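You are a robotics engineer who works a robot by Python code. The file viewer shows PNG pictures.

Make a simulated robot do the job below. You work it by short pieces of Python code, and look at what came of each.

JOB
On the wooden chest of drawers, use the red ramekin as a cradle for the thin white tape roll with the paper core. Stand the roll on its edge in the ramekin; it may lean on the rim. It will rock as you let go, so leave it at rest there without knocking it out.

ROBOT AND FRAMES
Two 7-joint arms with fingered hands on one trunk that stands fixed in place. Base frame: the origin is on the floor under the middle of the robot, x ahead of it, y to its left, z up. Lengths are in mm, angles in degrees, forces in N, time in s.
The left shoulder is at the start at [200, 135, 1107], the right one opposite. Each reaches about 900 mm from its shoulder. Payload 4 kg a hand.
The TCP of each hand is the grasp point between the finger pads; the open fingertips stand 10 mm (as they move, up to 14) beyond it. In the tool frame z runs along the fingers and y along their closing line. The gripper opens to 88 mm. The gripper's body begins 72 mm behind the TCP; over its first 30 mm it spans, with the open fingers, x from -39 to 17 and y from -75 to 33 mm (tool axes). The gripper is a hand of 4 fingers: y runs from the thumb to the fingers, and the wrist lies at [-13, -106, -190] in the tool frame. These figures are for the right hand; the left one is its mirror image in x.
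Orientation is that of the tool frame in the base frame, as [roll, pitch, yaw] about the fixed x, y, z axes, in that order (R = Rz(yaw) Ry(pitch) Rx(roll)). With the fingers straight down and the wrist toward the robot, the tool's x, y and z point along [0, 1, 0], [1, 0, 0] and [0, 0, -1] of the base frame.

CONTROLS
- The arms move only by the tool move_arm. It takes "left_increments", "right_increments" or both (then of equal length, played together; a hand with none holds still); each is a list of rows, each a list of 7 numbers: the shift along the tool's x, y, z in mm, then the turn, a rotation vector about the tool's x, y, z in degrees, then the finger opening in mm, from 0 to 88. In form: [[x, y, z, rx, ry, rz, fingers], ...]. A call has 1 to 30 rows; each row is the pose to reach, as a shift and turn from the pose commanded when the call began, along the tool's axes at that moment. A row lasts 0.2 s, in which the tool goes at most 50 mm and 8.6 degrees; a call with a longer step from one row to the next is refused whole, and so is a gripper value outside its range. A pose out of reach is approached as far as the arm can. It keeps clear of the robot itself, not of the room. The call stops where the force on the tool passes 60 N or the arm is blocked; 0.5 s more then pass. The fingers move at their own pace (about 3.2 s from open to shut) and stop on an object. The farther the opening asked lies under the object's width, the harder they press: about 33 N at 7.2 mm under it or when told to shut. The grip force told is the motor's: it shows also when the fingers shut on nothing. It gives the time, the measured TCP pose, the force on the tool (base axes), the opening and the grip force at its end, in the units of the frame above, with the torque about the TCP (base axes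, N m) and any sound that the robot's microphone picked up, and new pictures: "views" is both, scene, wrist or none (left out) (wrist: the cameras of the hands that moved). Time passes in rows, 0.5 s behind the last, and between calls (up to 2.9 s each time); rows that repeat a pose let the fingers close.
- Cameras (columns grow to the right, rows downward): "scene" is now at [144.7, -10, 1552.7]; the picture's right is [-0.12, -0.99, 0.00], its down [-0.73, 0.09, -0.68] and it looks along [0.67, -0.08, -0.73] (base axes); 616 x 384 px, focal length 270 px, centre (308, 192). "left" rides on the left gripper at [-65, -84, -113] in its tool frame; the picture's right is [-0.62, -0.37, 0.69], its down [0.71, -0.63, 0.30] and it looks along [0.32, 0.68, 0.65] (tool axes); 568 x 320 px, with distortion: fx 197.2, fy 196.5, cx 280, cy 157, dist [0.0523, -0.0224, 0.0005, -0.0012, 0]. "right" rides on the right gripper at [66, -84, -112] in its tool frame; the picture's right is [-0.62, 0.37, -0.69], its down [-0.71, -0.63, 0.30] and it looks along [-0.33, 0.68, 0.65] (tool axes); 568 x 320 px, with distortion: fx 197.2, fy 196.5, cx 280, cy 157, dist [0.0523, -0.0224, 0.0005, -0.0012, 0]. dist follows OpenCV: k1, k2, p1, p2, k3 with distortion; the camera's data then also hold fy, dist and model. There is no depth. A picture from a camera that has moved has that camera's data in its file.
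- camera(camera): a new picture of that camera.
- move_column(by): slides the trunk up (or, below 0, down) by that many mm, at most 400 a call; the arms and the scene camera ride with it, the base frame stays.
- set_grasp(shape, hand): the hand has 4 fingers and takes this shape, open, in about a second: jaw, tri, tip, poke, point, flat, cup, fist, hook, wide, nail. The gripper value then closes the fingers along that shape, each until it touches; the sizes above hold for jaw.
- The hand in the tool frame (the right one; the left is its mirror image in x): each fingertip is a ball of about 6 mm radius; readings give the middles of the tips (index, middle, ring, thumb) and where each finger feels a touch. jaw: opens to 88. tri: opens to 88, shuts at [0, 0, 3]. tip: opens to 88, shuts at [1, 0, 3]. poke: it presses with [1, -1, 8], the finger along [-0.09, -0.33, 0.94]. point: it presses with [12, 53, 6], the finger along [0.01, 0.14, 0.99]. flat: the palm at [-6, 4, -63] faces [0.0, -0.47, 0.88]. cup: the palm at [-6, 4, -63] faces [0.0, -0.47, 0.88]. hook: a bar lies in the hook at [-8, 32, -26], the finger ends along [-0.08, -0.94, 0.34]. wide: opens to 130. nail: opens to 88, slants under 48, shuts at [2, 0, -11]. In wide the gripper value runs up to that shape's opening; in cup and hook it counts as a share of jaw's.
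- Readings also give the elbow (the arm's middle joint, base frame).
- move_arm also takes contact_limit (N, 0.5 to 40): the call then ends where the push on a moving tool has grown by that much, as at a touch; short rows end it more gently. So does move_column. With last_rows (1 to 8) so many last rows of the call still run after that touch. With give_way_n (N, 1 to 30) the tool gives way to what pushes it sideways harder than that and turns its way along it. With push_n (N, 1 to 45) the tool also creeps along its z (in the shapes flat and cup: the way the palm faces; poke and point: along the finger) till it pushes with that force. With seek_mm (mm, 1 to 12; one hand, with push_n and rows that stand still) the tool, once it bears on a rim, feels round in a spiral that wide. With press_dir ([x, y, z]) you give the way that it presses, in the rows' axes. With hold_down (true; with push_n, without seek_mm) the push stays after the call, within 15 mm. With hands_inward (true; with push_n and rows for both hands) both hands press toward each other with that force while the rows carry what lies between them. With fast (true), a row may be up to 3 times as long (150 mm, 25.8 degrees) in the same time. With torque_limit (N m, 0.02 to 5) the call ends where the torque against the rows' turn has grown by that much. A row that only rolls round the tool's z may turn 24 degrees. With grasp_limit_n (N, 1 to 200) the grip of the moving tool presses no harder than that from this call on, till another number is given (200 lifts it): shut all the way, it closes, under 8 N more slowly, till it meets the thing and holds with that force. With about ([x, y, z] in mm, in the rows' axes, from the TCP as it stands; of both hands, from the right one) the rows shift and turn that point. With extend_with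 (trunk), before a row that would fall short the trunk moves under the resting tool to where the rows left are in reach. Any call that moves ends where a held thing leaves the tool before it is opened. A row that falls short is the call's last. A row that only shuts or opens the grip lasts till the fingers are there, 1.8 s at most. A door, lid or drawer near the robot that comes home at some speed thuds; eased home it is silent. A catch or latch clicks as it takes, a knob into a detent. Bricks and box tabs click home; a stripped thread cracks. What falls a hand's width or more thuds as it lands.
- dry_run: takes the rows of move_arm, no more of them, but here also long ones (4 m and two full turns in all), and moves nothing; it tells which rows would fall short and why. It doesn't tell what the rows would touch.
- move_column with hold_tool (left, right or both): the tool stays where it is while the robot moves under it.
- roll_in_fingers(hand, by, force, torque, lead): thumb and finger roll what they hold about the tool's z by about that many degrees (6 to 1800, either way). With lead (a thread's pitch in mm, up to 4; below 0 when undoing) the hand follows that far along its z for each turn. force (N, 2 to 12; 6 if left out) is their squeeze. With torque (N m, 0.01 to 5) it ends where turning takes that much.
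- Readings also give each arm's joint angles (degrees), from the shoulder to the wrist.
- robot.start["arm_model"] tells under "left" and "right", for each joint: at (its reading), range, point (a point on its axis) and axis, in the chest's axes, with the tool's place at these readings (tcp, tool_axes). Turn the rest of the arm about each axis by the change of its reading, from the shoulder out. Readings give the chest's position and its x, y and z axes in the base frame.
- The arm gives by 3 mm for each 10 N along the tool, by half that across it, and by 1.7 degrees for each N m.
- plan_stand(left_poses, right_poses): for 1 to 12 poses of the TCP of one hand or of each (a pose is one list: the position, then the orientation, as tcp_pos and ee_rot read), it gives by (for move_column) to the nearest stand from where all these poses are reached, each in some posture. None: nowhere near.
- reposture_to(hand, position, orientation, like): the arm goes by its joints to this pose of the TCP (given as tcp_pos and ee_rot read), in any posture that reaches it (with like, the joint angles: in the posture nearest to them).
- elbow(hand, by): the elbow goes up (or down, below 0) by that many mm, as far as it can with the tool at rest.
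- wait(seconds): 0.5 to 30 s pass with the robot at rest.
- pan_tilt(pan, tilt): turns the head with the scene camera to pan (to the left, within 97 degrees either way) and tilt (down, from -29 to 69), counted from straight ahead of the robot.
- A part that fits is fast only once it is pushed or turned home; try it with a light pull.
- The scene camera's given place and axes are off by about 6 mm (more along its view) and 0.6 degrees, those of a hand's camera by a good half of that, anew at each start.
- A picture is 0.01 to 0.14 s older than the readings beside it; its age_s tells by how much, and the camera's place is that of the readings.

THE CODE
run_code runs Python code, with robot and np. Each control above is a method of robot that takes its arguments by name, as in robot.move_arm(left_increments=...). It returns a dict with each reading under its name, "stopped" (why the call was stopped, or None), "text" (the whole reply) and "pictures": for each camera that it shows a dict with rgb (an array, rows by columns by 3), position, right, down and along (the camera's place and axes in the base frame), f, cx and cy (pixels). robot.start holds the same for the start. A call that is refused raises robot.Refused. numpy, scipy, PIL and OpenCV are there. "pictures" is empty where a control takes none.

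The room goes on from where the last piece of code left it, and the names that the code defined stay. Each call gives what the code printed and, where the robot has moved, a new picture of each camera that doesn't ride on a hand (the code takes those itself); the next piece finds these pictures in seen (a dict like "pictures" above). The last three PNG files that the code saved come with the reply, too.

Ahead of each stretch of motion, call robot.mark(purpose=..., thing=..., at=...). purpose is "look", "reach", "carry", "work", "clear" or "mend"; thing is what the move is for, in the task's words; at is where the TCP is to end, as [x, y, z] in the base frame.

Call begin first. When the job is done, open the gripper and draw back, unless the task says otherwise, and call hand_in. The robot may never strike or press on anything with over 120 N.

Request:
begin()

```text
The code runs in /workdir/runs/start0.
time_s: 0.0
left_tcp_pos: [568.6, 286.7, 1006.0]
left_ee_rot: [-179.9, 0.0, 90.0]
left_force: [-0.5, -0.3, 0.7]
left_wrist_torque: [0.05, 0.04, -0.01]
left_gripper_width: 87.4
left_finger_force: 0.1
left_shape: jaw
left_fingertips: [[-4.9, 48.4, 2.5], [9.1, 49.6, 3.5], [22.3, 49.1, 0.4], [0.0, -50.7, 1.4]]
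left_joint angles: [28.5, 12.5, -3.8, 136.5, 94.7, 19.5, -121.2]
left_elbow: [300.0, 191.5, 1451.8]
right_tcp_pos: [572.4, -157.6, 1111.3]
right_ee_rot: [-179.9, 0.0, 90.0]
right_force: [0.2, -1.0, 0.2]
right_wrist_torque: [-0.01, -0.04, -0.01]
right_gripper_width: 87.5
right_finger_force: 0.1
right_shape: jaw
right_fingertips: [[4.5, 49.2, 1.5], [-9.6, 49.9, 3.2], [-22.6, 50.1, -0.4], [0.4, -49.9, 1.5]]
right_joint angles: [-5.6, -7.1, -12.1, 134.8, 9.7, 15.6, -15.4]
right_elbow: [191.0, -144.0, 1468.9]
trunk travel left (down, up): [-562.0, 208.0]
chest position: [201.1, -0.0, 1106.2]
chest axes: [[1.0, 0.0, -0.0012], [0.0, 1.0, -0.0001], [0.0012, 0.0001, 1.0]]
head pan, tilt: [-6.9, 47.2]
at 0 s; pictures: scene
```

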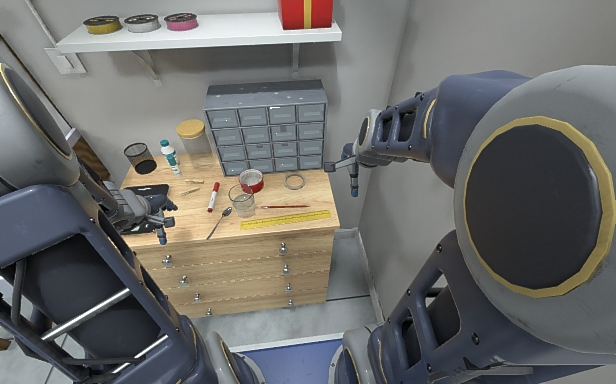

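```python
from PIL import Image
import cv2
print(robot.start.keys())
print(robot.start["arm_model"])
P={}
for c in ["scene","left","right"]:
    r=robot.camera(camera=c); P[c]=r["pictures"][c]
    print(c,{k:v for k,v in P[c].items() if k!='rgb'})
def up(p,box,s,name):
    im=Image.fromarray(p['rgb']).crop(box); im=im.resize((im.width*s,im.height*s),Image.BICUBIC); im.save(name)
up(P['scene'],(200,150,350,250),8,'a.png')
up(P['right'],(0,0,568,320),2,'b.png')
up(P['left'],(0,0,568,320),2,'c.png')
```

```text
dict_keys(['stopped', 'text', 'time_s', 'left_tcp_pos', 'left_ee_rot', 'left_force', 'left_wrist_torque', 'left_gripper_width', 'left_finger_force', 'left_shape', 'left_fingertips', 'left_joint angles', 'left_elbow', 'right_tcp_pos', 'right_ee_rot', 'right_force', 'right_wrist_torque', 'right_gripper_width', 'right_finger_force', 'right_shape', 'right_fingertips', 'right_joint angles', 'right_elbow', 'trunk travel left (down, up)', 'chest position', 'chest axes', 'head pan, tilt', 'pictures', 'arm_model'])
{'left': {'at': [28.51, 12.47, -3.77, 136.53, 94.66, 19.45, -121.17], 'range': [[-124.0, 124.0], [-84.0, 118.0], [-147.0, 147.0], [2.0, 147.0], [-164.0, 164.0], [-115.0, 115.0], [-172.0, 172.0]], 'point': [[-1.1, 134.9, -149.5], [-1.3, 134.9, 0.5], [19.1, 146.0, 106.1], [97.2, 191.3, 344.6], [168.2, 237.2, 276.1], [261.8, 299.1, 90.0], [304.0, 299.1, 34.1]], 'axis': [[-0.0012, -0.0001, 1.0], [-0.4773, 0.8787, -0.0005], [-0.1886, -0.103, -0.9766], [-0.5327, 0.8462, 0.0137], [-0.4307, -0.285, 0.8563], [-0.6828, -0.5176, -0.5157], [-0.6026, 0.0, 0.798]], 'slides': [False, False, False, False, False, False, False], 'tcp': [367.9, 286.5, -99.7], 'tool_axes': [[0.0, 1.0, 0.0001], [1.0, 0.0, 0.001], [0.001, 0.0001, -1.0]]}, 'right': {'at': [-5.63, -7.11, -12.13, 134.82,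 9.74, 15.57, -15.4], 'range': [[-124.0, 124.0], [-84.0, 118.0], [-147.0, 147.0], [2.0, 147.0], [-164.0, 164.0], [-115.0, 115.0], [-172.0, 172.0]], 'point': [[-1.1, -135.1, -149.5], [-1.3, -135.1, 0.5], [-14.7, -136.4, 107.8], [-9.6, -143.7, 362.6], [93.3, -154.4, 329.2], [264.4, -170.1, 196.0], [306.5, -170.2, 140.1]], 'axis': [[0.0012, 0.0001, -1.0], [-0.0981, 0.9952, 0.0], [-0.1244, -0.0122, 0.9922], [0.1115, 0.9934, 0.0262], [0.787, -0.0722, -0.6127], [0.2126, 0.964, 0.1595], [0.6027, -0.0008, -0.798]], 'slides': [False, False, False, False, False, False, False], 'tcp': [370.5, -157.7, 6.3], 'tool_axes': [[0.0007, 1.0, -0.0005], [1.0, -0.0007, 0.0011], [0.0011, -0.0005, -1.0]]}}
scene {'position': array([ 144.7,  -10. , 1552.7]), 'right': array([-1.210e-01, -9.927e-01,  2.000e-04]), 'down': array([-0.7292,  0.0887, -0.6785]), 'along': array([ 0.6735, -0.0823, -0.7346]), 'f': 269.8, 'cx': 308.0, 'cy': 192.0, 'age_s': 0.052}
left {'position': array([ 486.9,  221.7, 1117.9]), 'right': array([-0.3685, -0.6201, -0.6926]), 'down': array([-0.6301,  0.7144, -0.3044]), 'along': array([ 0.6836,  0.3242, -0.6539]), 'f': 197.2, 'cx': 280.0, 'cy': 157.0, 'fy': 196.5, 'dist': array([ 0.0523, -0.0224,  0.0005, -0.0012,  0.    ]), 'model': 'radial', 'age_s': 0.051}
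right {'position': array([ 490.5,  -91.6, 1222.2]), 'right': array([ 0.3692, -0.6199,  0.6924]), 'down': array([-0.631 , -0.7142, -0.3031]), 'along': array([ 0.6824, -0.3249, -0.6548]), 'f': 197.2, 'cx': 280.0, 'cy': 157.0, 'fy': 196.5, 'dist': array([ 0.0523, -0.0224,  0.0005, -0.0012,  0.    ]), 'model': 'radial', 'age_s': 0.031}
at 0 s; pictures: a.png, b.png, c.png
```

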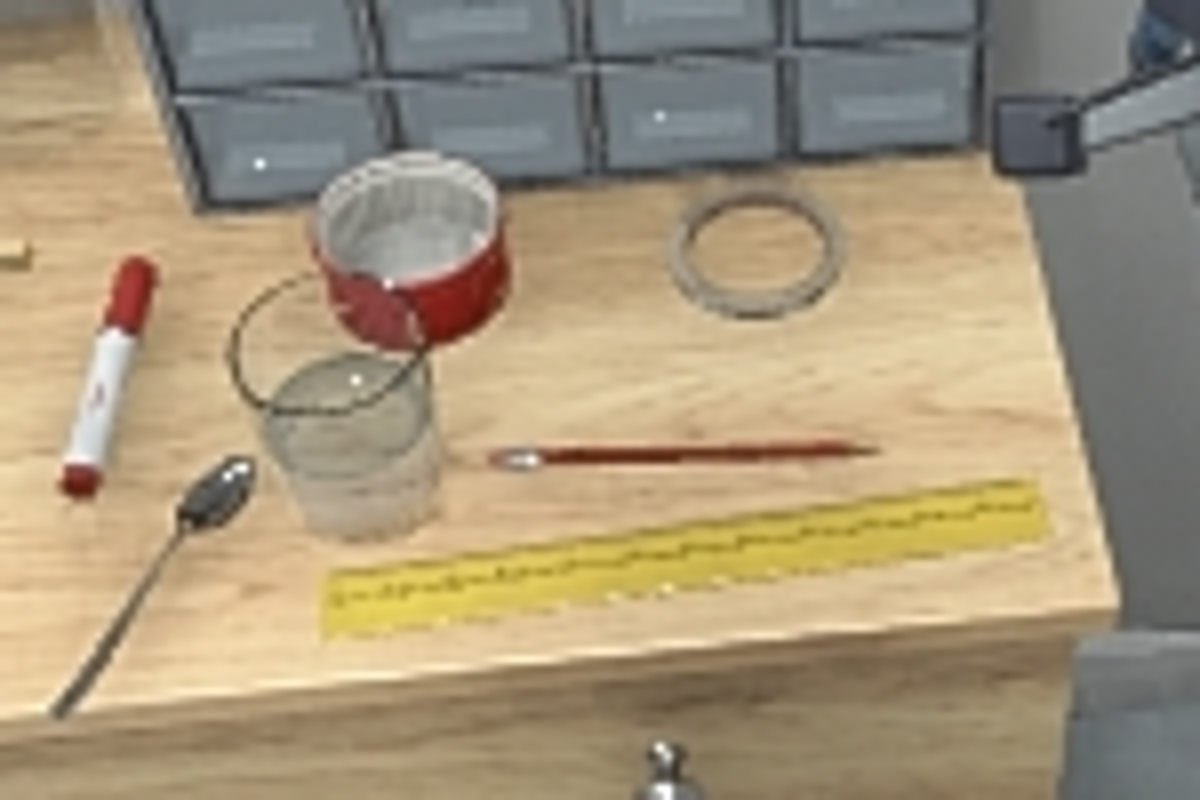

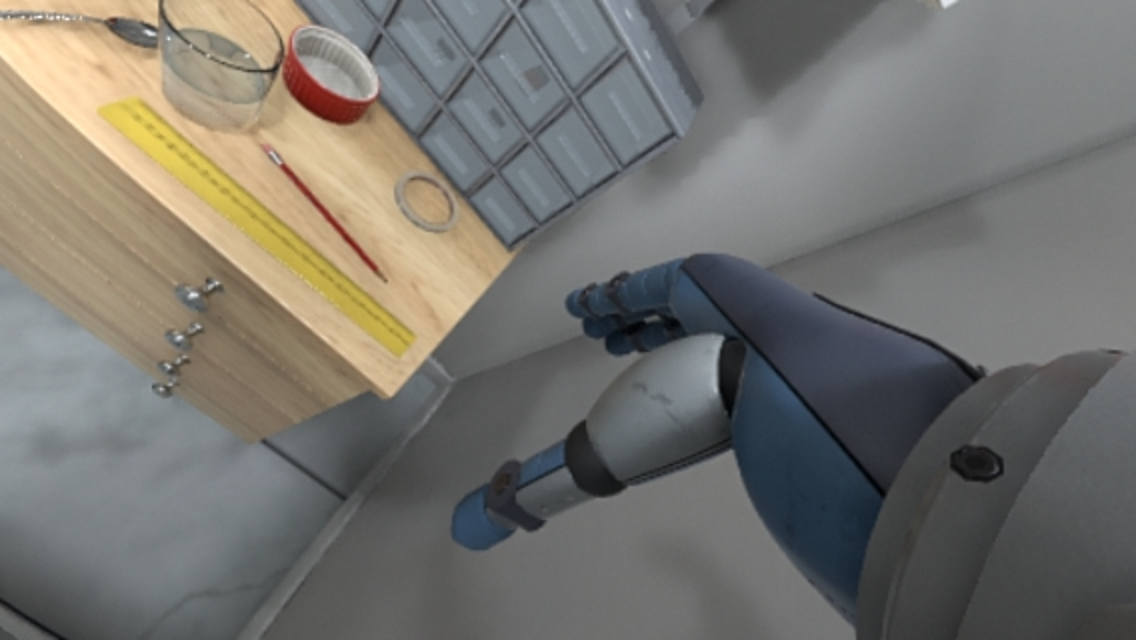

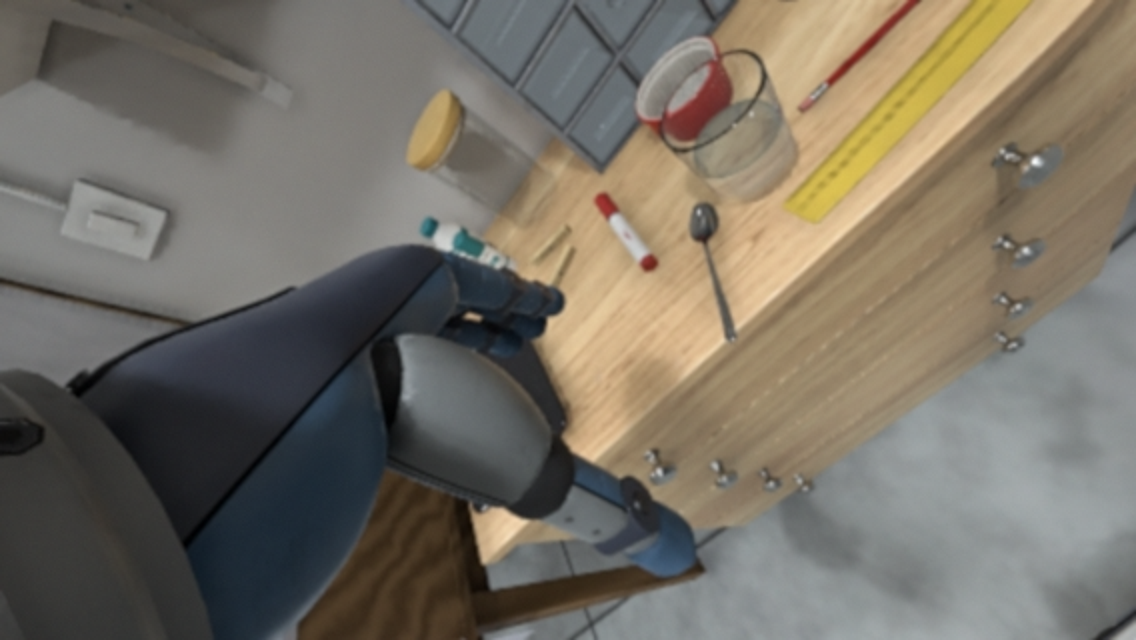

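```python
from scipy.spatial.transform import Rotation as Rot
def ray(p,u,v):
    if 'dist' in p:
        K=np.array([[p['f'],0,p['cx']],[0,p['fy'],p['cy']],[0,0,1]])
        x,y=cv2.undistortPoints(np.array([[[u,v]]],float),K,np.array(p['dist']))[0,0]
    else:
        x,y=(u-p['cx'])/p['f'],(v-p['cy'])/p['f']
    d=p['along']+x*p['right']+y*p['down']
    return np.array(p['position'],float),d/np.linalg.norm(d)
def proj(p,X):
    X=np.atleast_2d(X)-p['position']
    c=np.stack([X@p['right'],X@p['down'],X@p['along']],1)
    if 'dist' in p:
        K=np.array([[p['f'],0,p['cx']],[0,p['fy'],p['cy']],[0,0,1]])
        return cv2.projectPoints(c,np.zeros(3),np.zeros(3),K,np.array(p['dist']))[0][:,0]
    return np.stack([p['cx']+p['f']*c[:,0]/c[:,2],p['cy']+p['f']*c[:,1]/c[:,2]],1)
def tri(*obs):
    A=np.zeros((3,3));b=np.zeros(3);R=[]
    for p,u,v in obs:
        o,d=ray(p,u,v);M=np.eye(3)-np.outer(d,d);A+=M;b+=M@o;R.append((o,M))
    X=np.linalg.solve(A,b)
    return X.round(1),[round(float(np.linalg.norm(M@(X-o))),1) for o,M in R]
def onz(p,u,v,z):
    o,d=ray(p,u,v);return o+d*(z-o[2])/d[2]
up(P['right'],(30,0,270,210),5,'a.png')
up(P['left'],(280,0,520,180),5,'b.png')
up(P['scene'],(0,0,616,384),2,'c.png')
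```

```text
at 0 s; pictures: a.png, b.png, c.png
```

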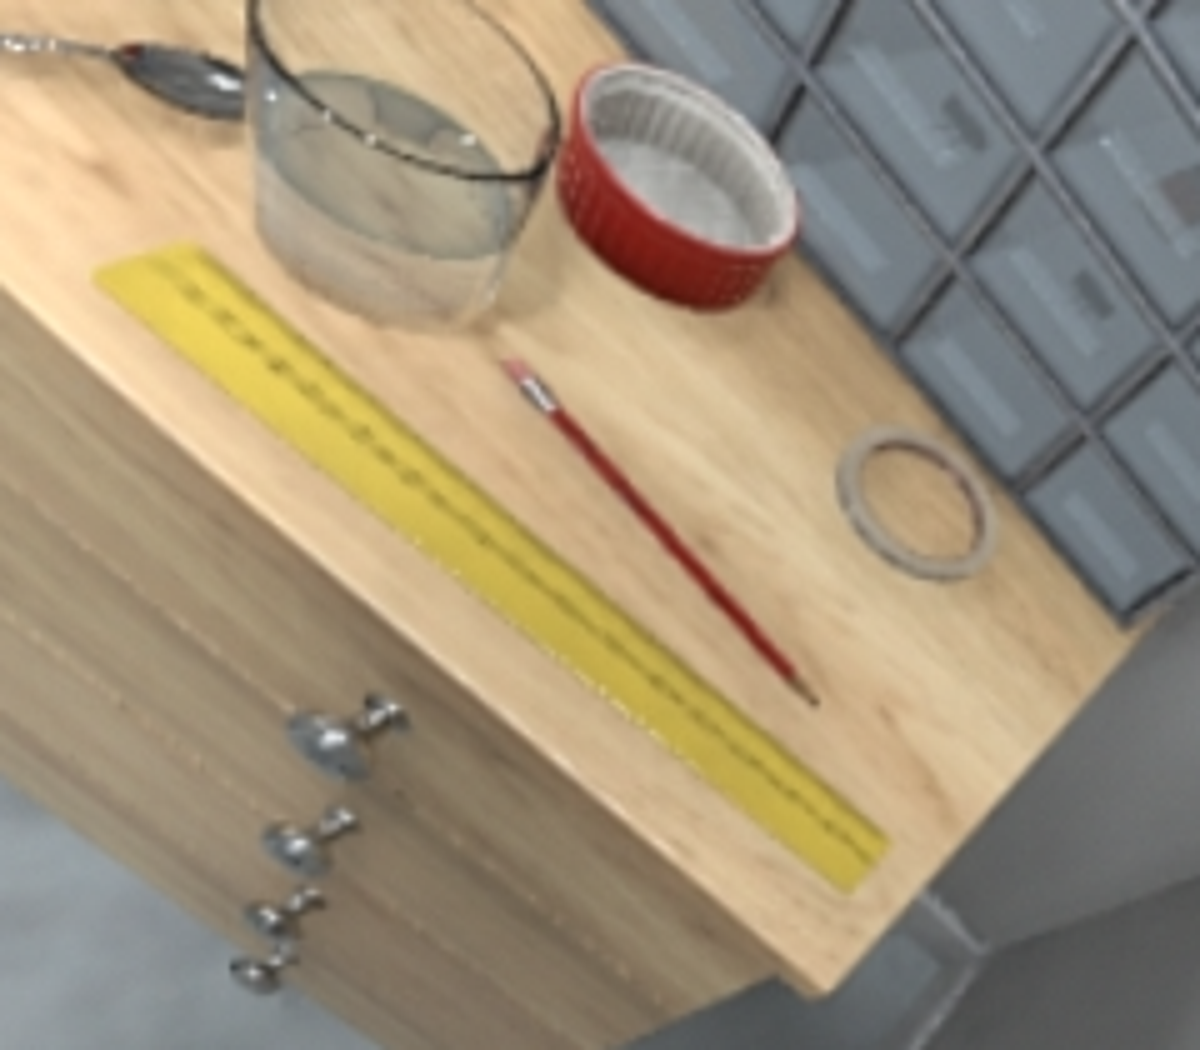

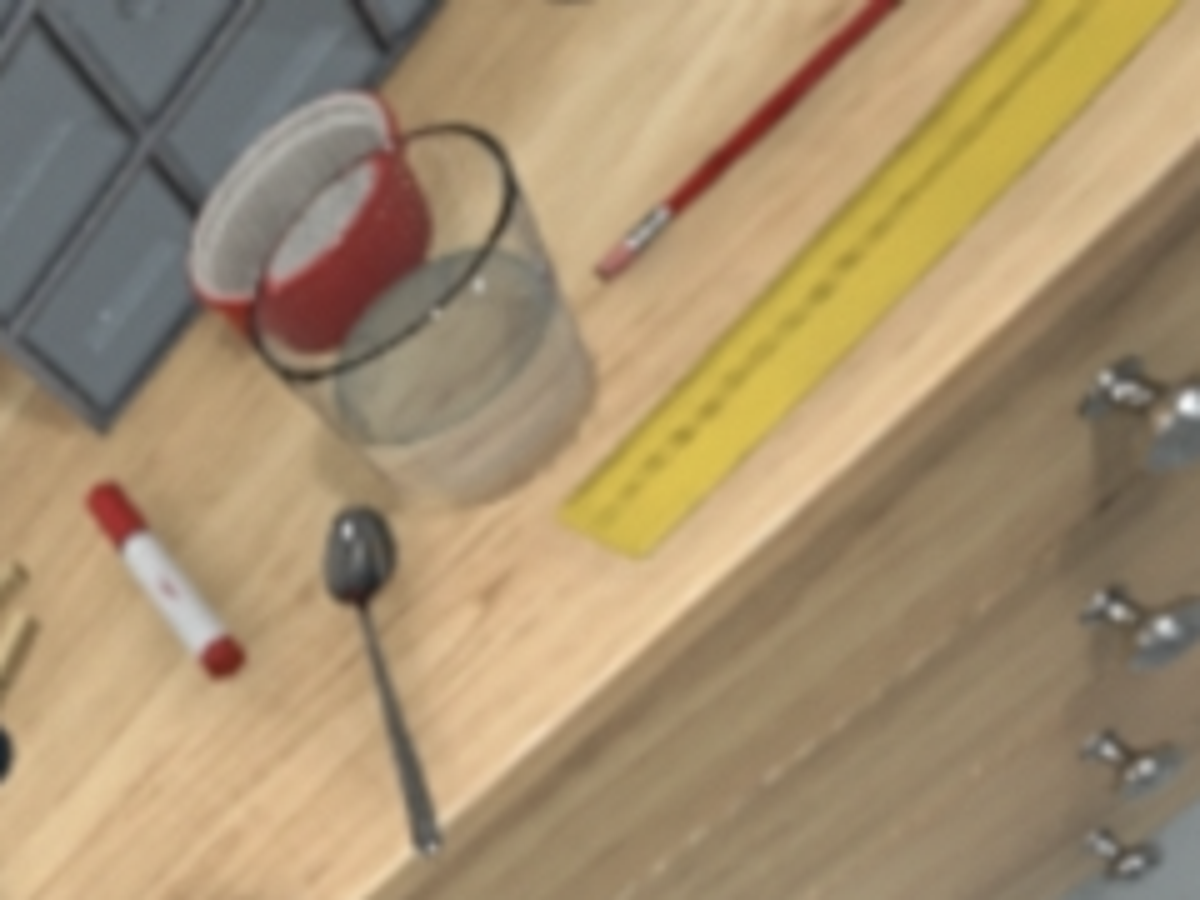

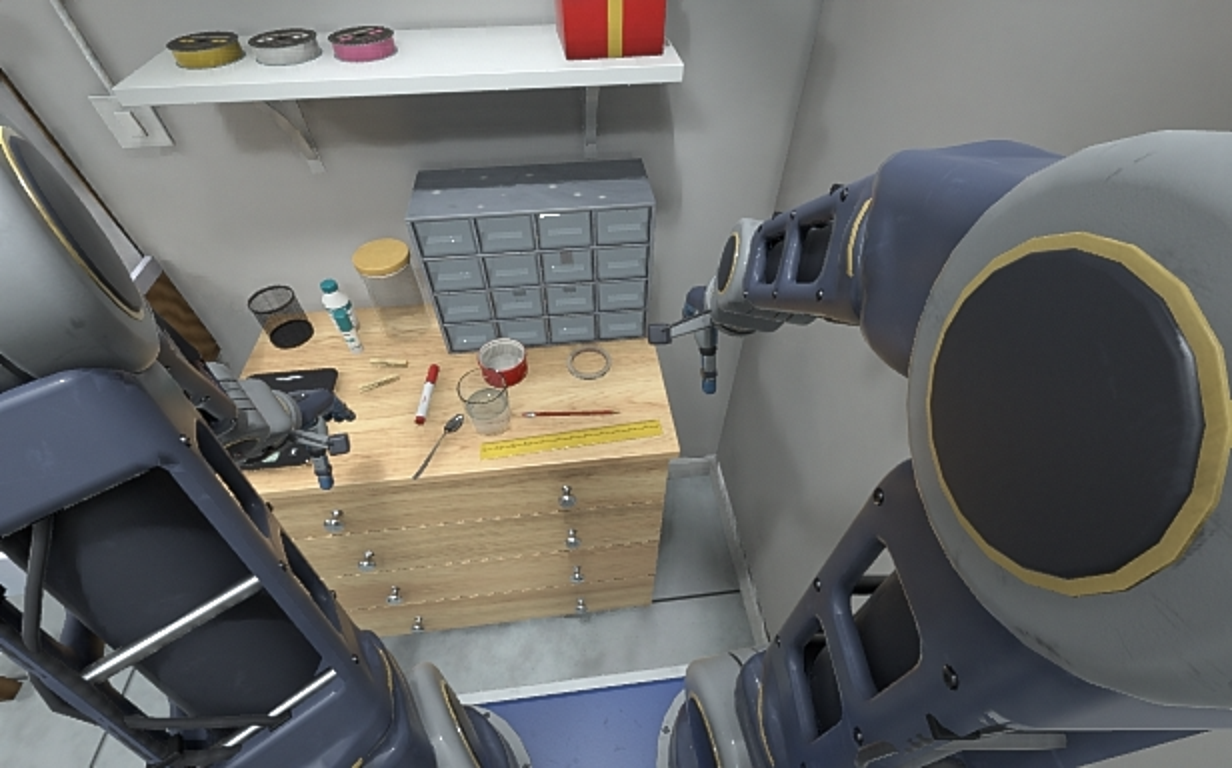

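```python
S=lambda x,y:(P['scene'],200+x/8-.5,150+y/8-.5)
Rr=lambda x,y:(P['right'],30+x/5-.5,y/5-.5)
L=lambda x,y:(P['left'],280+x/5-.5,y/5-.5)
print('ruler FL',tri(S(322,640),Rr(93,275),L(645,560)))
print('ruler BL',tri(S(328,572),Rr(195,242),L(557,517)))
print('ruler FR',tri(S(1053,538),Rr(848,895)))
print('ruler BR',tri(S(1036,478),Rr(890,845)))
print('eraser',tri(S(488,459),Rr(508,360),L(598,277)))
print('pencil tip',tri(S(880,449),Rr(818,706)))
print('corner',tri(S(1120,605),Rr(822,995)))
print('tape',tri(S(757,253),Rr(917,503)))
print('ramekin rim',tri(S(408,220),Rr(686,160),L(293,198)))
print('cab BL',tri(S(197,213),L(103,433)))
print('cab BR',tri(S(985,152),Rr(1123,630)))
print('glass rim',tri(S(328,343),L(385,252)))
```

```text
ruler FL (array([675.6, 149.5, 808.4]), [8.6, 2.7, 9.4])
ruler BL (array([709.4, 150.4, 807.9]), [9.6, 1.1, 9.5])
ruler FR (array([ 665.6, -148.7,  856.6]), [0.4, 0.4])
ruler BR (array([ 682. , -144. ,  875.7]), [0.1, 0.1])
eraser (array([762.8,  82.1, 810. ]), [8.9, 1.7, 7.3])
pencil tip (array([714.4, -87.4, 861.4]), [3.1, 3.1])
corner (array([ 633.4, -168.8,  851.2]), [1.8, 1.8])
tape (array([850. , -46.9, 841.1]), [6.1, 6.1])
ramekin rim (array([873.7, 112.1, 851.2]), [10.9, 3.8, 7.4])
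cab BL (array([966.6, 228.2, 787.2]), [7.2, 7.2])
cab BR (array([ 671.3, -118.6, 1058.3]), [6.9, 6.9])
glass rim (array([759.1, 134.6, 896.5]), [9.4, 9.4])
at 0 s; pictures: none, as the robot has not moved
```

```python
print('ruler FL',tri(Rr(93,275),L(645,560)))
print('ruler BL',tri(Rr(195,242),L(557,517)))
print('eraser',tri(Rr(508,360),L(598,277)))
print('ramekin rim',tri(Rr(686,160),L(293,198)))
st=robot.start
def Rm(e): return Rot.from_euler('xyz',e,degrees=True).as_matrix()
def ann(p,box,s,name,pts=None,curves=None):
    im=np.array(Image.fromarray(p['rgb']).crop(box).resize(((box[2]-box[0])*s,(box[3]-box[1])*s),Image.BICUBIC)).copy()
    f=lambda X:((proj(p,X)+.5-np.array(box[:2]))*s)
    if pts is not None:
        for q in f(np.array(pts,float)): cv2.circle(im,tuple(int(round(a)) for a in q),3,(0,255,0),-1)
    if curves is not None:
        for c in curves: cv2.polylines(im,[np.round(f(np.array(c,float))).astype(np.int32)],False,(0,255,255),1,cv2.LINE_AA)
    Image.fromarray(im).save(name)
tipsR=np.array(st['right_fingertips'])@Rm(st['right_ee_rot']).T+st['right_tcp_pos']
tipsL=np.array(st['left_fingertips'])@Rm(st['left_ee_rot']).T+st['left_tcp_pos']
ann(P['scene'],(140,130,380,260),5,'a.png',list(tipsR)+list(tipsL)+[P['left']['position'],P['right']['position']])
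ann(P['right'],(200,110,400,300),5,'b.png',tipsR)
ann(P['left'],(200,110,400,300),5,'c.png',tipsL)
```

```text
ruler FL (array([674.6, 149.2, 801.3]), [5.1, 5.1])
ruler BL (array([707.9, 151.1, 801.1]), [4.5, 4.5])
eraser (array([760.9,  81.7, 805.2]), [2.7, 2.7])
ramekin rim (array([868. , 111.1, 848.9]), [2.0, 2.0])
at 0 s; pictures: a.png, b.png, c.png
```

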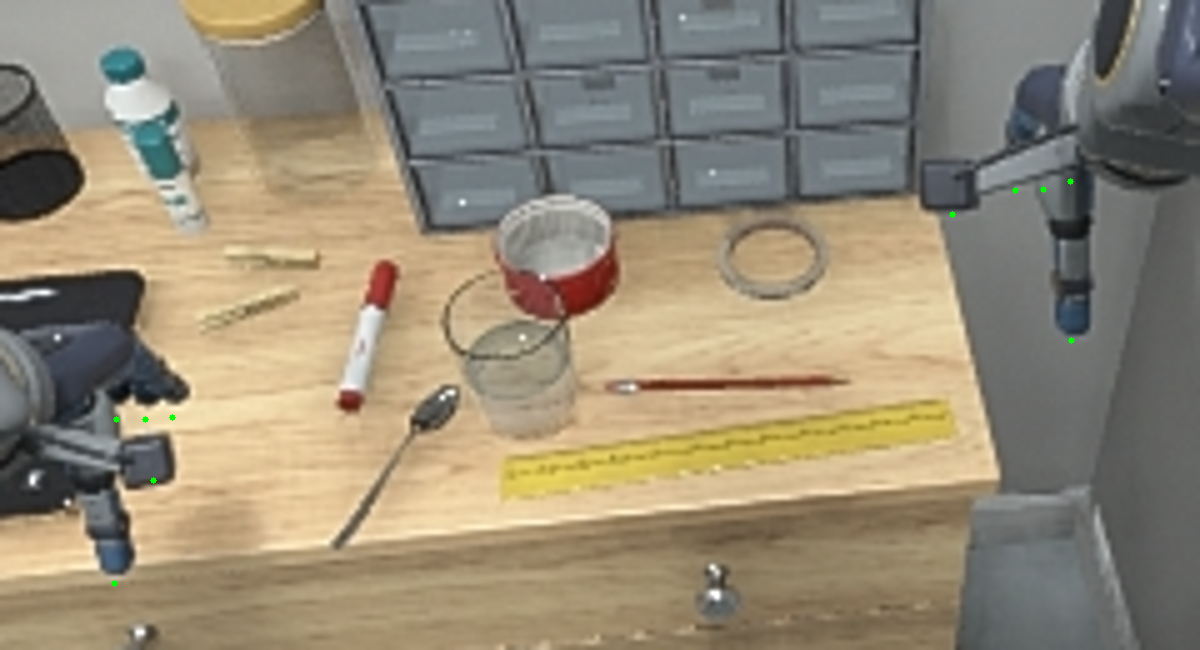

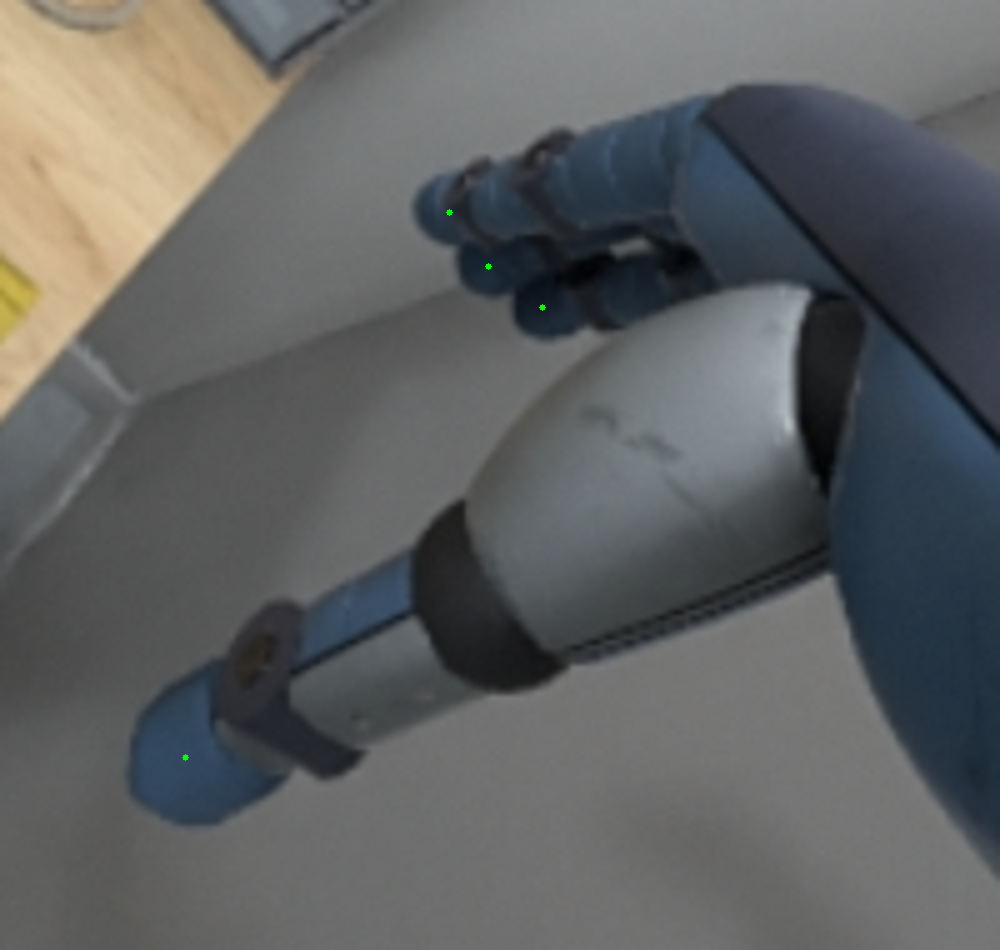

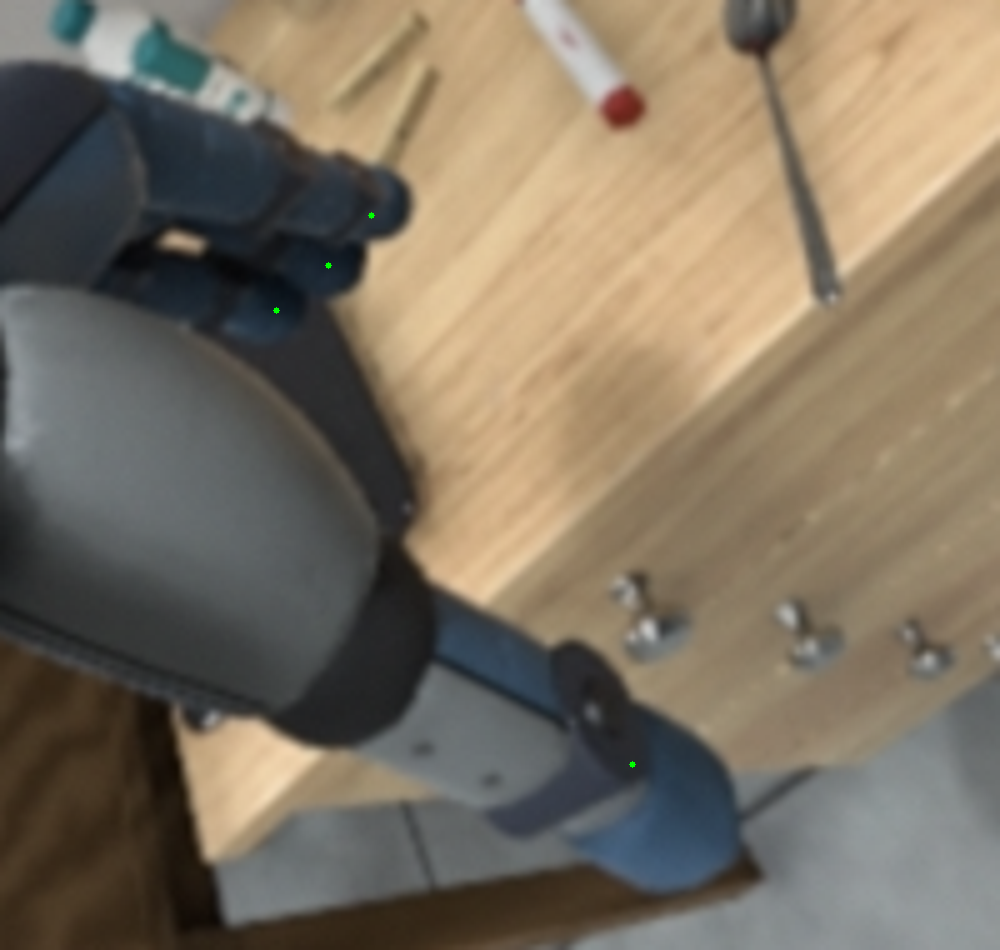

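```python
from scipy.optimize import least_squares
def corr(p,c):
    q=dict(p);B=np.stack([p['right'],p['down'],p['along']],1)
    B2=B@Rot.from_rotvec(np.radians(c[3:])).as_matrix()
    q['position']=p['position']+B@c[:3];q['right'],q['down'],q['along']=B2.T
    return q
s8=lambda x,y:('scene',P['scene'],200+x/8-.5,150+y/8-.5)
s5=lambda x,y:('scene',P['scene'],140+x/5-.5,130+y/5-.5)
r5=lambda x,y:('right',P['right'],30+x/5-.5,y/5-.5)
l5=lambda x,y:('left',P['left'],280+x/5-.5,y/5-.5)
rt=lambda x,y:('right',P['right'],200+x/5-.5,110+y/5-.5)
lt=lambda x,y:('left',P['left'],200+x/5-.5,110+y/5-.5)
known=[(tipsR[0],rt(451,208),1),(tipsR[1],rt(489,263),1),(tipsR[2],rt(547,306),1),(tipsR[3],rt(195,757),2.5),
(tipsL[0],lt(377,203),1),(tipsL[1],lt(332,263),1),(tipsL[2],lt(275,308),1),(tipsL[3],lt(668,818),2.5),
(tipsL[3],s5(115,556),1),(tipsR[3],s5(1073,317),1),(tipsL[0],s5(176,389),1)]
pts={'rFL':(1,[s8(322,640),r5(93,275),l5(645,560)]),'rBL':(1,[s8(328,572),r5(195,242),l5(557,517)]),
'rFR':(1,[s8(1053,538),r5(848,895)]),'rBR':(1,[s8(1036,478),r5(890,845)]),
'eraser':(3.5,[s8(488,459),r5(508,360),l5(598,277)]),'ptip':(3.5,[s8(880,449),r5(818,706)]),
'corner':(0,[s8(1120,605),r5(822,990)]),'tape':(None,[s8(757,253),r5(917,503)]),
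'ram':(None,[s8(408,220),r5(686,160),l5(293,198)]),'cabL':(0,[s8(197,213),l5(103,433)]),'cabR':(0,[s8(985,152),r5(1123,630)]),
'spoon':(None,[s8(58,714),l5(428,848)]),'mark':(None,[s8(80,484),l5(222,658)]),
'knob1':(None,[s5(718,601),r5(325,745),('left',P['left'],1043/2-.5,165/2-.5)]),
'cabTR':(None,[('scene',P['scene'],656/2-.5,204/2-.5),('right',P['right'],682/2-.5,138/2-.5)])}
cams=['scene','left','right']
def BA(pts,known):
    names=list(pts)
    x0=np.concatenate([np.zeros(18),[805]]+[tri(*[o[1:] for o in pts[n][1]])[0] if pts[n][0] is None else onz(*pts[n][1][0][1:],805) for n in names])
    def res(x):
        C={c:x[6*i:6*i+6] for i,c in enumerate(cams)};r=[]
        r+=list(C['scene']/np.array([4,4,7,.5,.5,.5]));r+=list(C['left']/np.array([2.5,2.5,4,.3,.3,.3]));r+=list(C['right']/np.array([2.5,2.5,4,.3,.3,.3]))
        for X,(c,p,u,v),s in known: r+=list((proj(corr(p,C[c]),X)[0]-[u,v])/s)
        for i,n in enumerate(names):
            X=x[19+3*i:22+3*i]
            if pts[n][0] is not None: r.append((X[2]-x[18]-pts[n][0])/1)
            for c,p,u,v in pts[n][1]: r+=list((proj(corr(p,C[c]),X)[0]-[u,v])/.6)
        return np.array(r)
    s=least_squares(res,x0,loss='soft_l1');x=s.x
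    sd=np.sqrt(np.diag(np.linalg.inv(s.jac.T@s.jac)))
    C={c:x[6*i:6*i+6] for i,c in enumerate(cams)}
    print({c:C[c].round(2) for c in C},'top',x[18].round(1),sd[18].round(1),'cost',s.cost)
    W={n:x[19+3*i:22+3*i] for i,n in enumerate(names)}
    for i,n in enumerate(names): print(n,W[n].round(1),sd[19+3*i:22+3*i].round(1))
    return C,x[18],W
C,ZT,W=BA(pts,known)
```

```text
{'scene': array([-0.44,  3.07, -0.58, -0.76, -0.01, -0.02]), 'left': array([-1.26,  0.93, 11.98, -0.06, -0.05, -0.08]), 'right': array([-0.29,  0.84, -0.79,  0.11, -0.13, -0.42])} top 792.7 3.9 cost 10.112519955637207
rFL [678.2 154.6 793.6] [2.7 1.4 4. ]
rBL [711.6 156.5 793.7] [3.  1.4 4. ]
rFR [ 693.7 -158.   793.7] [3.1 2.2 4.1]
rBR [ 725.6 -156.2  793.7] [3.4 2.2 4.1]
eraser [766.5  87.  796.1] [3.4 1.4 3.9]
ptip [749.9 -89.2 796.2] [3.5 1.9 4.1]
corner [ 655.7 -178.3  792.7] [2.8 2.3 4. ]
tape [873.8 -44.1 802.4] [16.9  2.3 18. ]
ram [873.7 117.1 841.4] [4.5 1.5 3.9]
cabL [945.5 230.5 792.7] [5.7 2.2 4.1]
cabR [ 940.6 -168.8  792.7] [5.5 2.9 4.1]
spoon [653.5 260.6 795.4] [ 5.5  2.2 10.2]
mark [770.8 264.9 800.9] [10.2  2.8 11.6]
knob1 [640.9  19.6 695.4] [2.6 1.6 5.1]
cabTR [ 942.7 -171.3 1090.7] [11.3  2.9  4.5]
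at 0 s; pictures: none, as the robot has not moved
```

```python
Pc={c:corr(P[c],C[c]) for c in cams}
def ortho(p,cx,cy,z,half,s,name=None,grid=10):
    n=int(2*half*s);g=(np.arange(n)+.5)/s-half
    Y,X=np.meshgrid(cy-g,cx-g)
    uv=proj(p,np.stack([X.ravel(),Y.ravel(),np.full(X.size,z)],1)).reshape(n,n,2).astype(np.float32)
    im=cv2.remap(p['rgb'],uv[...,0],uv[...,1],cv2.INTER_CUBIC)
    for a in np.arange(-half//grid*grid,half+1,grid):
        for b in np.arange(-half//grid*grid,half+1,grid):
            cv2.circle(im,(int((a+half)*s),int((b+half)*s)),3 if a==0 and b==0 else 1,(0,0,255),-1)
    if name: Image.fromarray(im).save(name)
    return im
Image.fromarray(np.hstack([ortho(Pc[c],875,-45,799,60,5) for c in ['scene','right']])).save('a.png')
Image.fromarray(np.hstack([ortho(Pc[c],874,117,841,60,4) for c in cams])).save('b.png')
Image.fromarray(np.hstack([ortho(Pc[c],760,140,885,60,4) for c in cams])).save('c.png')
```

```text
at 0 s; pictures: a.png, b.png, c.png
```

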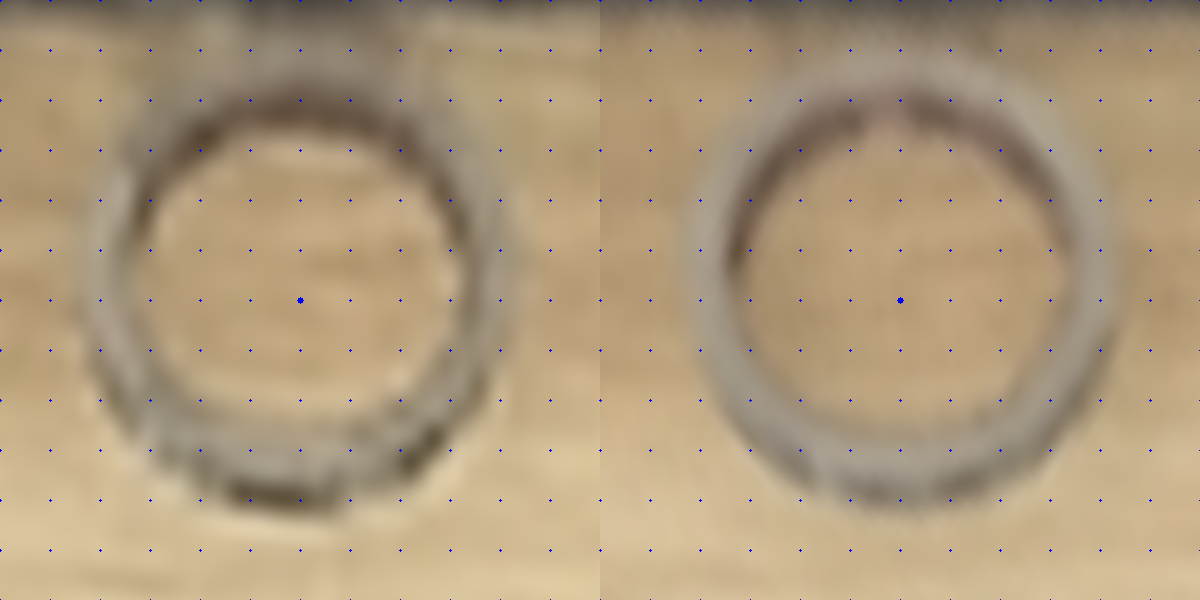

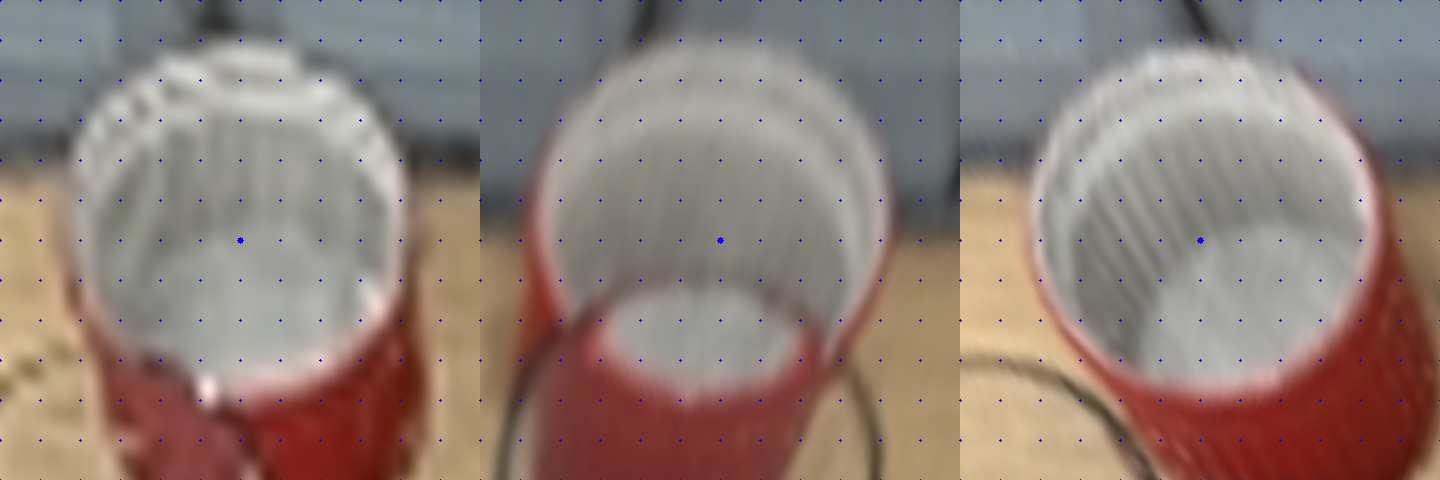

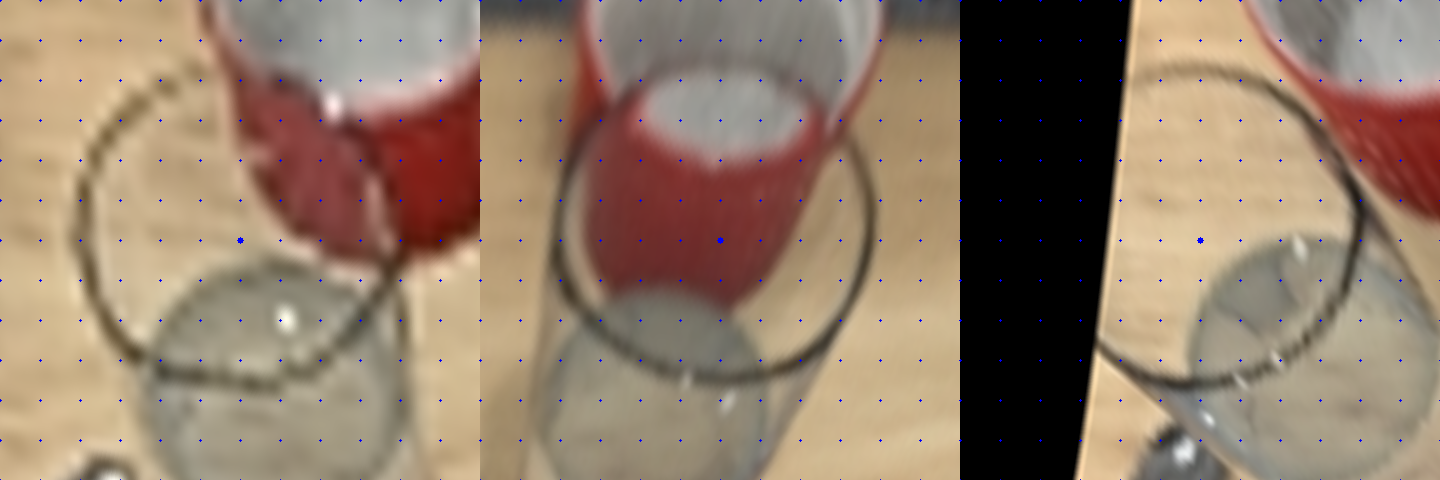

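```python
AM=st['arm_model']['right'];CH=np.array(st['chest position']);CA=np.array(st['chest axes']).T
def fk(q):
    T=np.eye(4);pp=[]
    for i in range(7):
        a=np.array(AM['axis'][i]);p=np.array(AM['point'][i]);pp.append(T[:3,:3]@p+T[:3,3])
        R=Rot.from_rotvec(a/np.linalg.norm(a)*np.radians(q[i]-AM['at'][i])).as_matrix()
        M=np.eye(4);M[:3,:3]=R;M[:3,3]=p-R@p;T=T@M
    return CH+CA@(T[:3,:3]@AM['tcp']+T[:3,3]),CA@T[:3,:3]@np.array(AM['tool_axes']).T,CH+np.array(pp)@CA.T
lo,hi=np.array(AM['range']).T
def ik(p,R,q0):
    def f(q):
        a,B,_=fk(q);return np.concatenate([a-p,200*Rot.from_matrix(B@R.T).as_rotvec(),.03*(q-q0)])
    s=least_squares(f,np.clip(q0,lo+1,hi-1),bounds=(lo,hi));return s.x,np.linalg.norm(s.fun[:6])
def Rpick(h):
    h=np.radians(h);y=np.array([np.cos(h),np.sin(h),0]);z=np.array([0,0,-1.]);return np.stack([np.cross(y,z),y,z],1)
def Rplace(a,b):
    a=np.radians(a);b=np.radians(b);z=np.array([np.cos(a),np.sin(a),0]);rt_=np.array([np.sin(a),-np.cos(a),0])
    y=np.cos(b)*np.array([0,0,-1.])+np.sin(b)*rt_;return np.stack([np.cross(y,z),y,z],1)
def interp(p0,R0,p1,R1,t): return p0+(p1-p0)*t, R0@Rot.from_rotvec(Rot.from_matrix(R0.T@R1).as_rotvec()*t).as_matrix()
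def track(q,p1,R1,n=8):
    p0,R0,_=fk(q)
    for t in np.linspace(0,1,n+1)[1:]: q,e=ik(*interp(p0,R0,p1,R1,t),q)
    return q,e
print('room corner',onz(Pc['scene'],357,237,0),onz(Pc['scene'],378,322,0))
q0=np.array(st['right_joint angles']);TC=np.array([881,-45,799.]);RC=np.array([878,117,851.])
for h in [0,-25]:
    R=Rpick(h);q1,e=track(q0,TC-39*R[:,1],R);print('pick',h,q1.round(),round(e,1),fk(q1)[2][3:].round().tolist())
    for a in [50,65,80]:
        for b in [0,25,45]:
            R2=Rplace(a,b);p=RC-39*R2[:,1];q2,e=track(q1,p,R2)
            print('  ',a,b,'rot',np.degrees(Rot.from_matrix(R.T@R2).magnitude()).round(),q2.round(),round(e,1),'elb',fk(q2)[2][3].round(),'wr',fk(q2)[2][5].round(),'cam',(p+R2@[66,-84,-112]).round())
```

```text
room corner [1083.29480817 -456.10520285    0.        ] [ 545.12672582 -439.1853291     0.        ]
pick 0 [-11.  63.  -5.  84.  29.  -4. -19.] 0.0 [[532.0, -72.0, 1237.0], [618.0, -63.0, 1171.0], [736.0, -58.0, 989.0], [778.0, -58.0, 933.0]]
   50 0 rot 145.0 [ -3.  65.  14.  80. 102.  23.  40.] 0.0 elb [ 540. -106. 1227.] wr [746. -20. 996.] cam [857. -11. 974.]
   50 25 rot 129.0 [ 23.  93.  72.  89.  30. -34.  42.] 0.0 elb [ 544. -244. 1079.] wr [700.  18. 977.] cam [812.  26. 990.]
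   50 45 rot 117.0 [ 22.  97.  72.  91.  10. -47.  40.] 0.0 elb [ 544. -233. 1049.] wr [671.  43. 945.] cam [775.  57. 985.]
   65 0 rot 135.0 [-5. 68.  5. 69. 78. 39. 58.] 0.0 elb [ 547.  -99. 1205.] wr [786. -50. 996.] cam [890. -12. 974.]
   65 25 rot 120.0 [  5.  68.  26.  83. 120.  19. -16.] 0.0 elb [ 547. -146. 1210.] wr [732. -24. 977.] cam [838.  12. 990.]
   65 45 rot 109.0 [ 28. 102.  77.  89.  18. -28.  17.] 0.0 elb [ 526. -269. 1022.] wr [697.  -8. 945.] cam [794.  33. 985.]
   80 0 rot 126.0 [-6. 76. -0. 51. 66. 57. 66.] 0.0 elb [ 556.  -97. 1158.] wr [833. -68. 996.] cam [924.  -5. 974.]
   80 25 rot 112.0 [ 4. 71. 21. 72. 75. 30. 20.] 0.0 elb [ 552. -148. 1192.] wr [774. -57. 977.] cam [866.   5. 990.]
   80 45 rot 102.0 [ 27.  94.  68.  81.  49.  -4. -10.] 0.0 elb [ 534. -269. 1067.] wr [735. -51. 945.] cam [819.  14. 985.]
pick -25 [-36.  72. -37.  78.  27.  11.  30.] 0.0 [[498.0, 52.0, 1191.0], [593.0, 53.0, 1138.0], [744.0, 5.0, 989.0], [782.0, -13.0, 933.0]]
   50 0 rot 129.0 [ -7.  64.   8.  80. 104.  26.  42.] 0.0 elb [ 537.  -89. 1231.] wr [746. -20. 996.] cam [857. -11. 974.]
   50 25 rot 114.0 [ 19.  83.  60.  89.  24. -28.  62.] 0.0 elb [ 551. -222. 1130.] wr [700.  18. 977.] cam [812.  26. 990.]
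   50 45 rot 104.0 [ 11.  80.  49.  91.   7. -44.  72.] 0.0 elb [ 557. -179. 1148.] wr [671.  43. 945.] cam [775.  57. 985.]
   65 0 rot 120.0 [-7. 68.  3. 69. 80. 41. 58.] 0.0 elb [ 546.  -93. 1205.] wr [786. -50. 996.] cam [890. -12. 974.]
   65 25 rot 107.0 [  2.  67.  22.  83. 119.  22. -12.] 0.0 elb [ 546. -134. 1215.] wr [732. -24. 977.] cam [838.  12. 990.]
   65 45 rot 98.0 [ 25.  92.  65.  89.   5. -25.  44.] 0.0 elb [ 541. -255. 1079.] wr [697.  -8. 945.] cam [794.  33. 985.]
   80 0 rot 112.0 [-7. 76. -2. 51. 68. 58. 65.] 0.0 elb [ 556.  -93. 1158.] wr [833. -68. 996.] cam [924.  -5. 974.]
   80 25 rot 100.0 [ 5. 71. 23. 72. 74. 30. 21.] 0.0 elb [ 552. -151. 1191.] wr [774. -57. 977.] cam [866.   5. 990.]
   80 45 rot 94.0 [27. 93. 66. 81. 30. -3. 11.] 0.0 elb [ 536. -267. 1074.] wr [735. -51. 945.] cam [819.  14. 985.]
at 0 s; pictures: none, as the robot has not moved
```

```python
cmd={'p':np.array(st['right_tcp_pos'],float),'R':Rm(st['right_ee_rot']),'g':88.}
def rows_for(poses):
    return [list(map(float,np.concatenate([cmd['R'].T@(p-cmd['p']),np.degrees(Rot.from_matrix(cmd['R'].T@R).as_rotvec()),[g]]))) for p,R,g in poses]
def show(r):
    for k in r:
        if k.startswith('right') or k in('stopped','time_s','chest position') or 'sound' in k: print(k,r[k])
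def play(poses,**kw):
    global last
    r=robot.move_arm(right_increments=rows_for(poses),**kw);last=r
    if r['stopped']: cmd.update(p=np.array(r['right_tcp_pos'],float),R=Rm(r['right_ee_rot']),g=poses[-1][2])
    else: cmd.update(p=poses[-1][0].copy(),R=poses[-1][1].copy(),g=poses[-1][2])
    show(r);return r
ease=lambda t:t*t*(3-2*t)
def line(p,R,g,n):
    return [(*interp(cmd['p'],cmd['R'],np.array(p,float),R,ease(t)),cmd['g']+(g-cmd['g'])*min(1,1.4*t)) for t in np.linspace(0,1,n+1)[1:]]
pre=np.array([842,-43,838.])
path=line(pre,Rpick(0),36,14)
print(robot.dry_run(right_increments=rows_for(path))['text'])
robot.mark(purpose="reach",thing="thin white tape roll",at=[842,-43,802])
r=robot.set_grasp(shape="tri",hand="right");print(r['right_fingertips'])
r=play(path,views="wrist");V1=r['pictures']['right'];r1=r
up(V1,(0,0,568,320),2,'a.png');up(V1,(160,90,340,250),6,'b.png')
```

```text
every row is in reach
right fingertips at the last pose, as now bent (base frame): [[891.0, -38.0, 837.0], [892.0, -52.0, 836.0], [892.0, -66.0, 839.0], [792.0, -43.0, 838.0]]
[[6.4, 49.3, 1.9], [-6.4, 50.0, 2.9], [-20.7, -5.7, -42.8], [0.4, -49.9, 1.5]]
stopped None
time_s 4.7
right_tcp_pos [843.4, -44.9, 839.3]
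right_ee_rot [-179.9, 0.1, 90.0]
right_force [0.5, 0.6, -0.7]
right_wrist_torque [0.02, 0.0, -0.02]
right_gripper_width 35.9
right_finger_force 0.1
right_shape tri
right_fingertips [[7.0, 23.6, 2.9], [-7.5, 23.7, 2.1], [-20.7, -6.0, -46.7], [0.0, -23.6, 2.3]]
right_joint angles [-13.2, 57.8, -7.5, 86.7, 34.6, -0.9, -23.4]
right_elbow [517.6, -66.4, 1267.8]
right joints allow a turn about the tool's z of [100.0, -100.0]
chest position [201.6, 0.2, 1106.1]
at 5 s; pictures: scene, a.png, b.png
```

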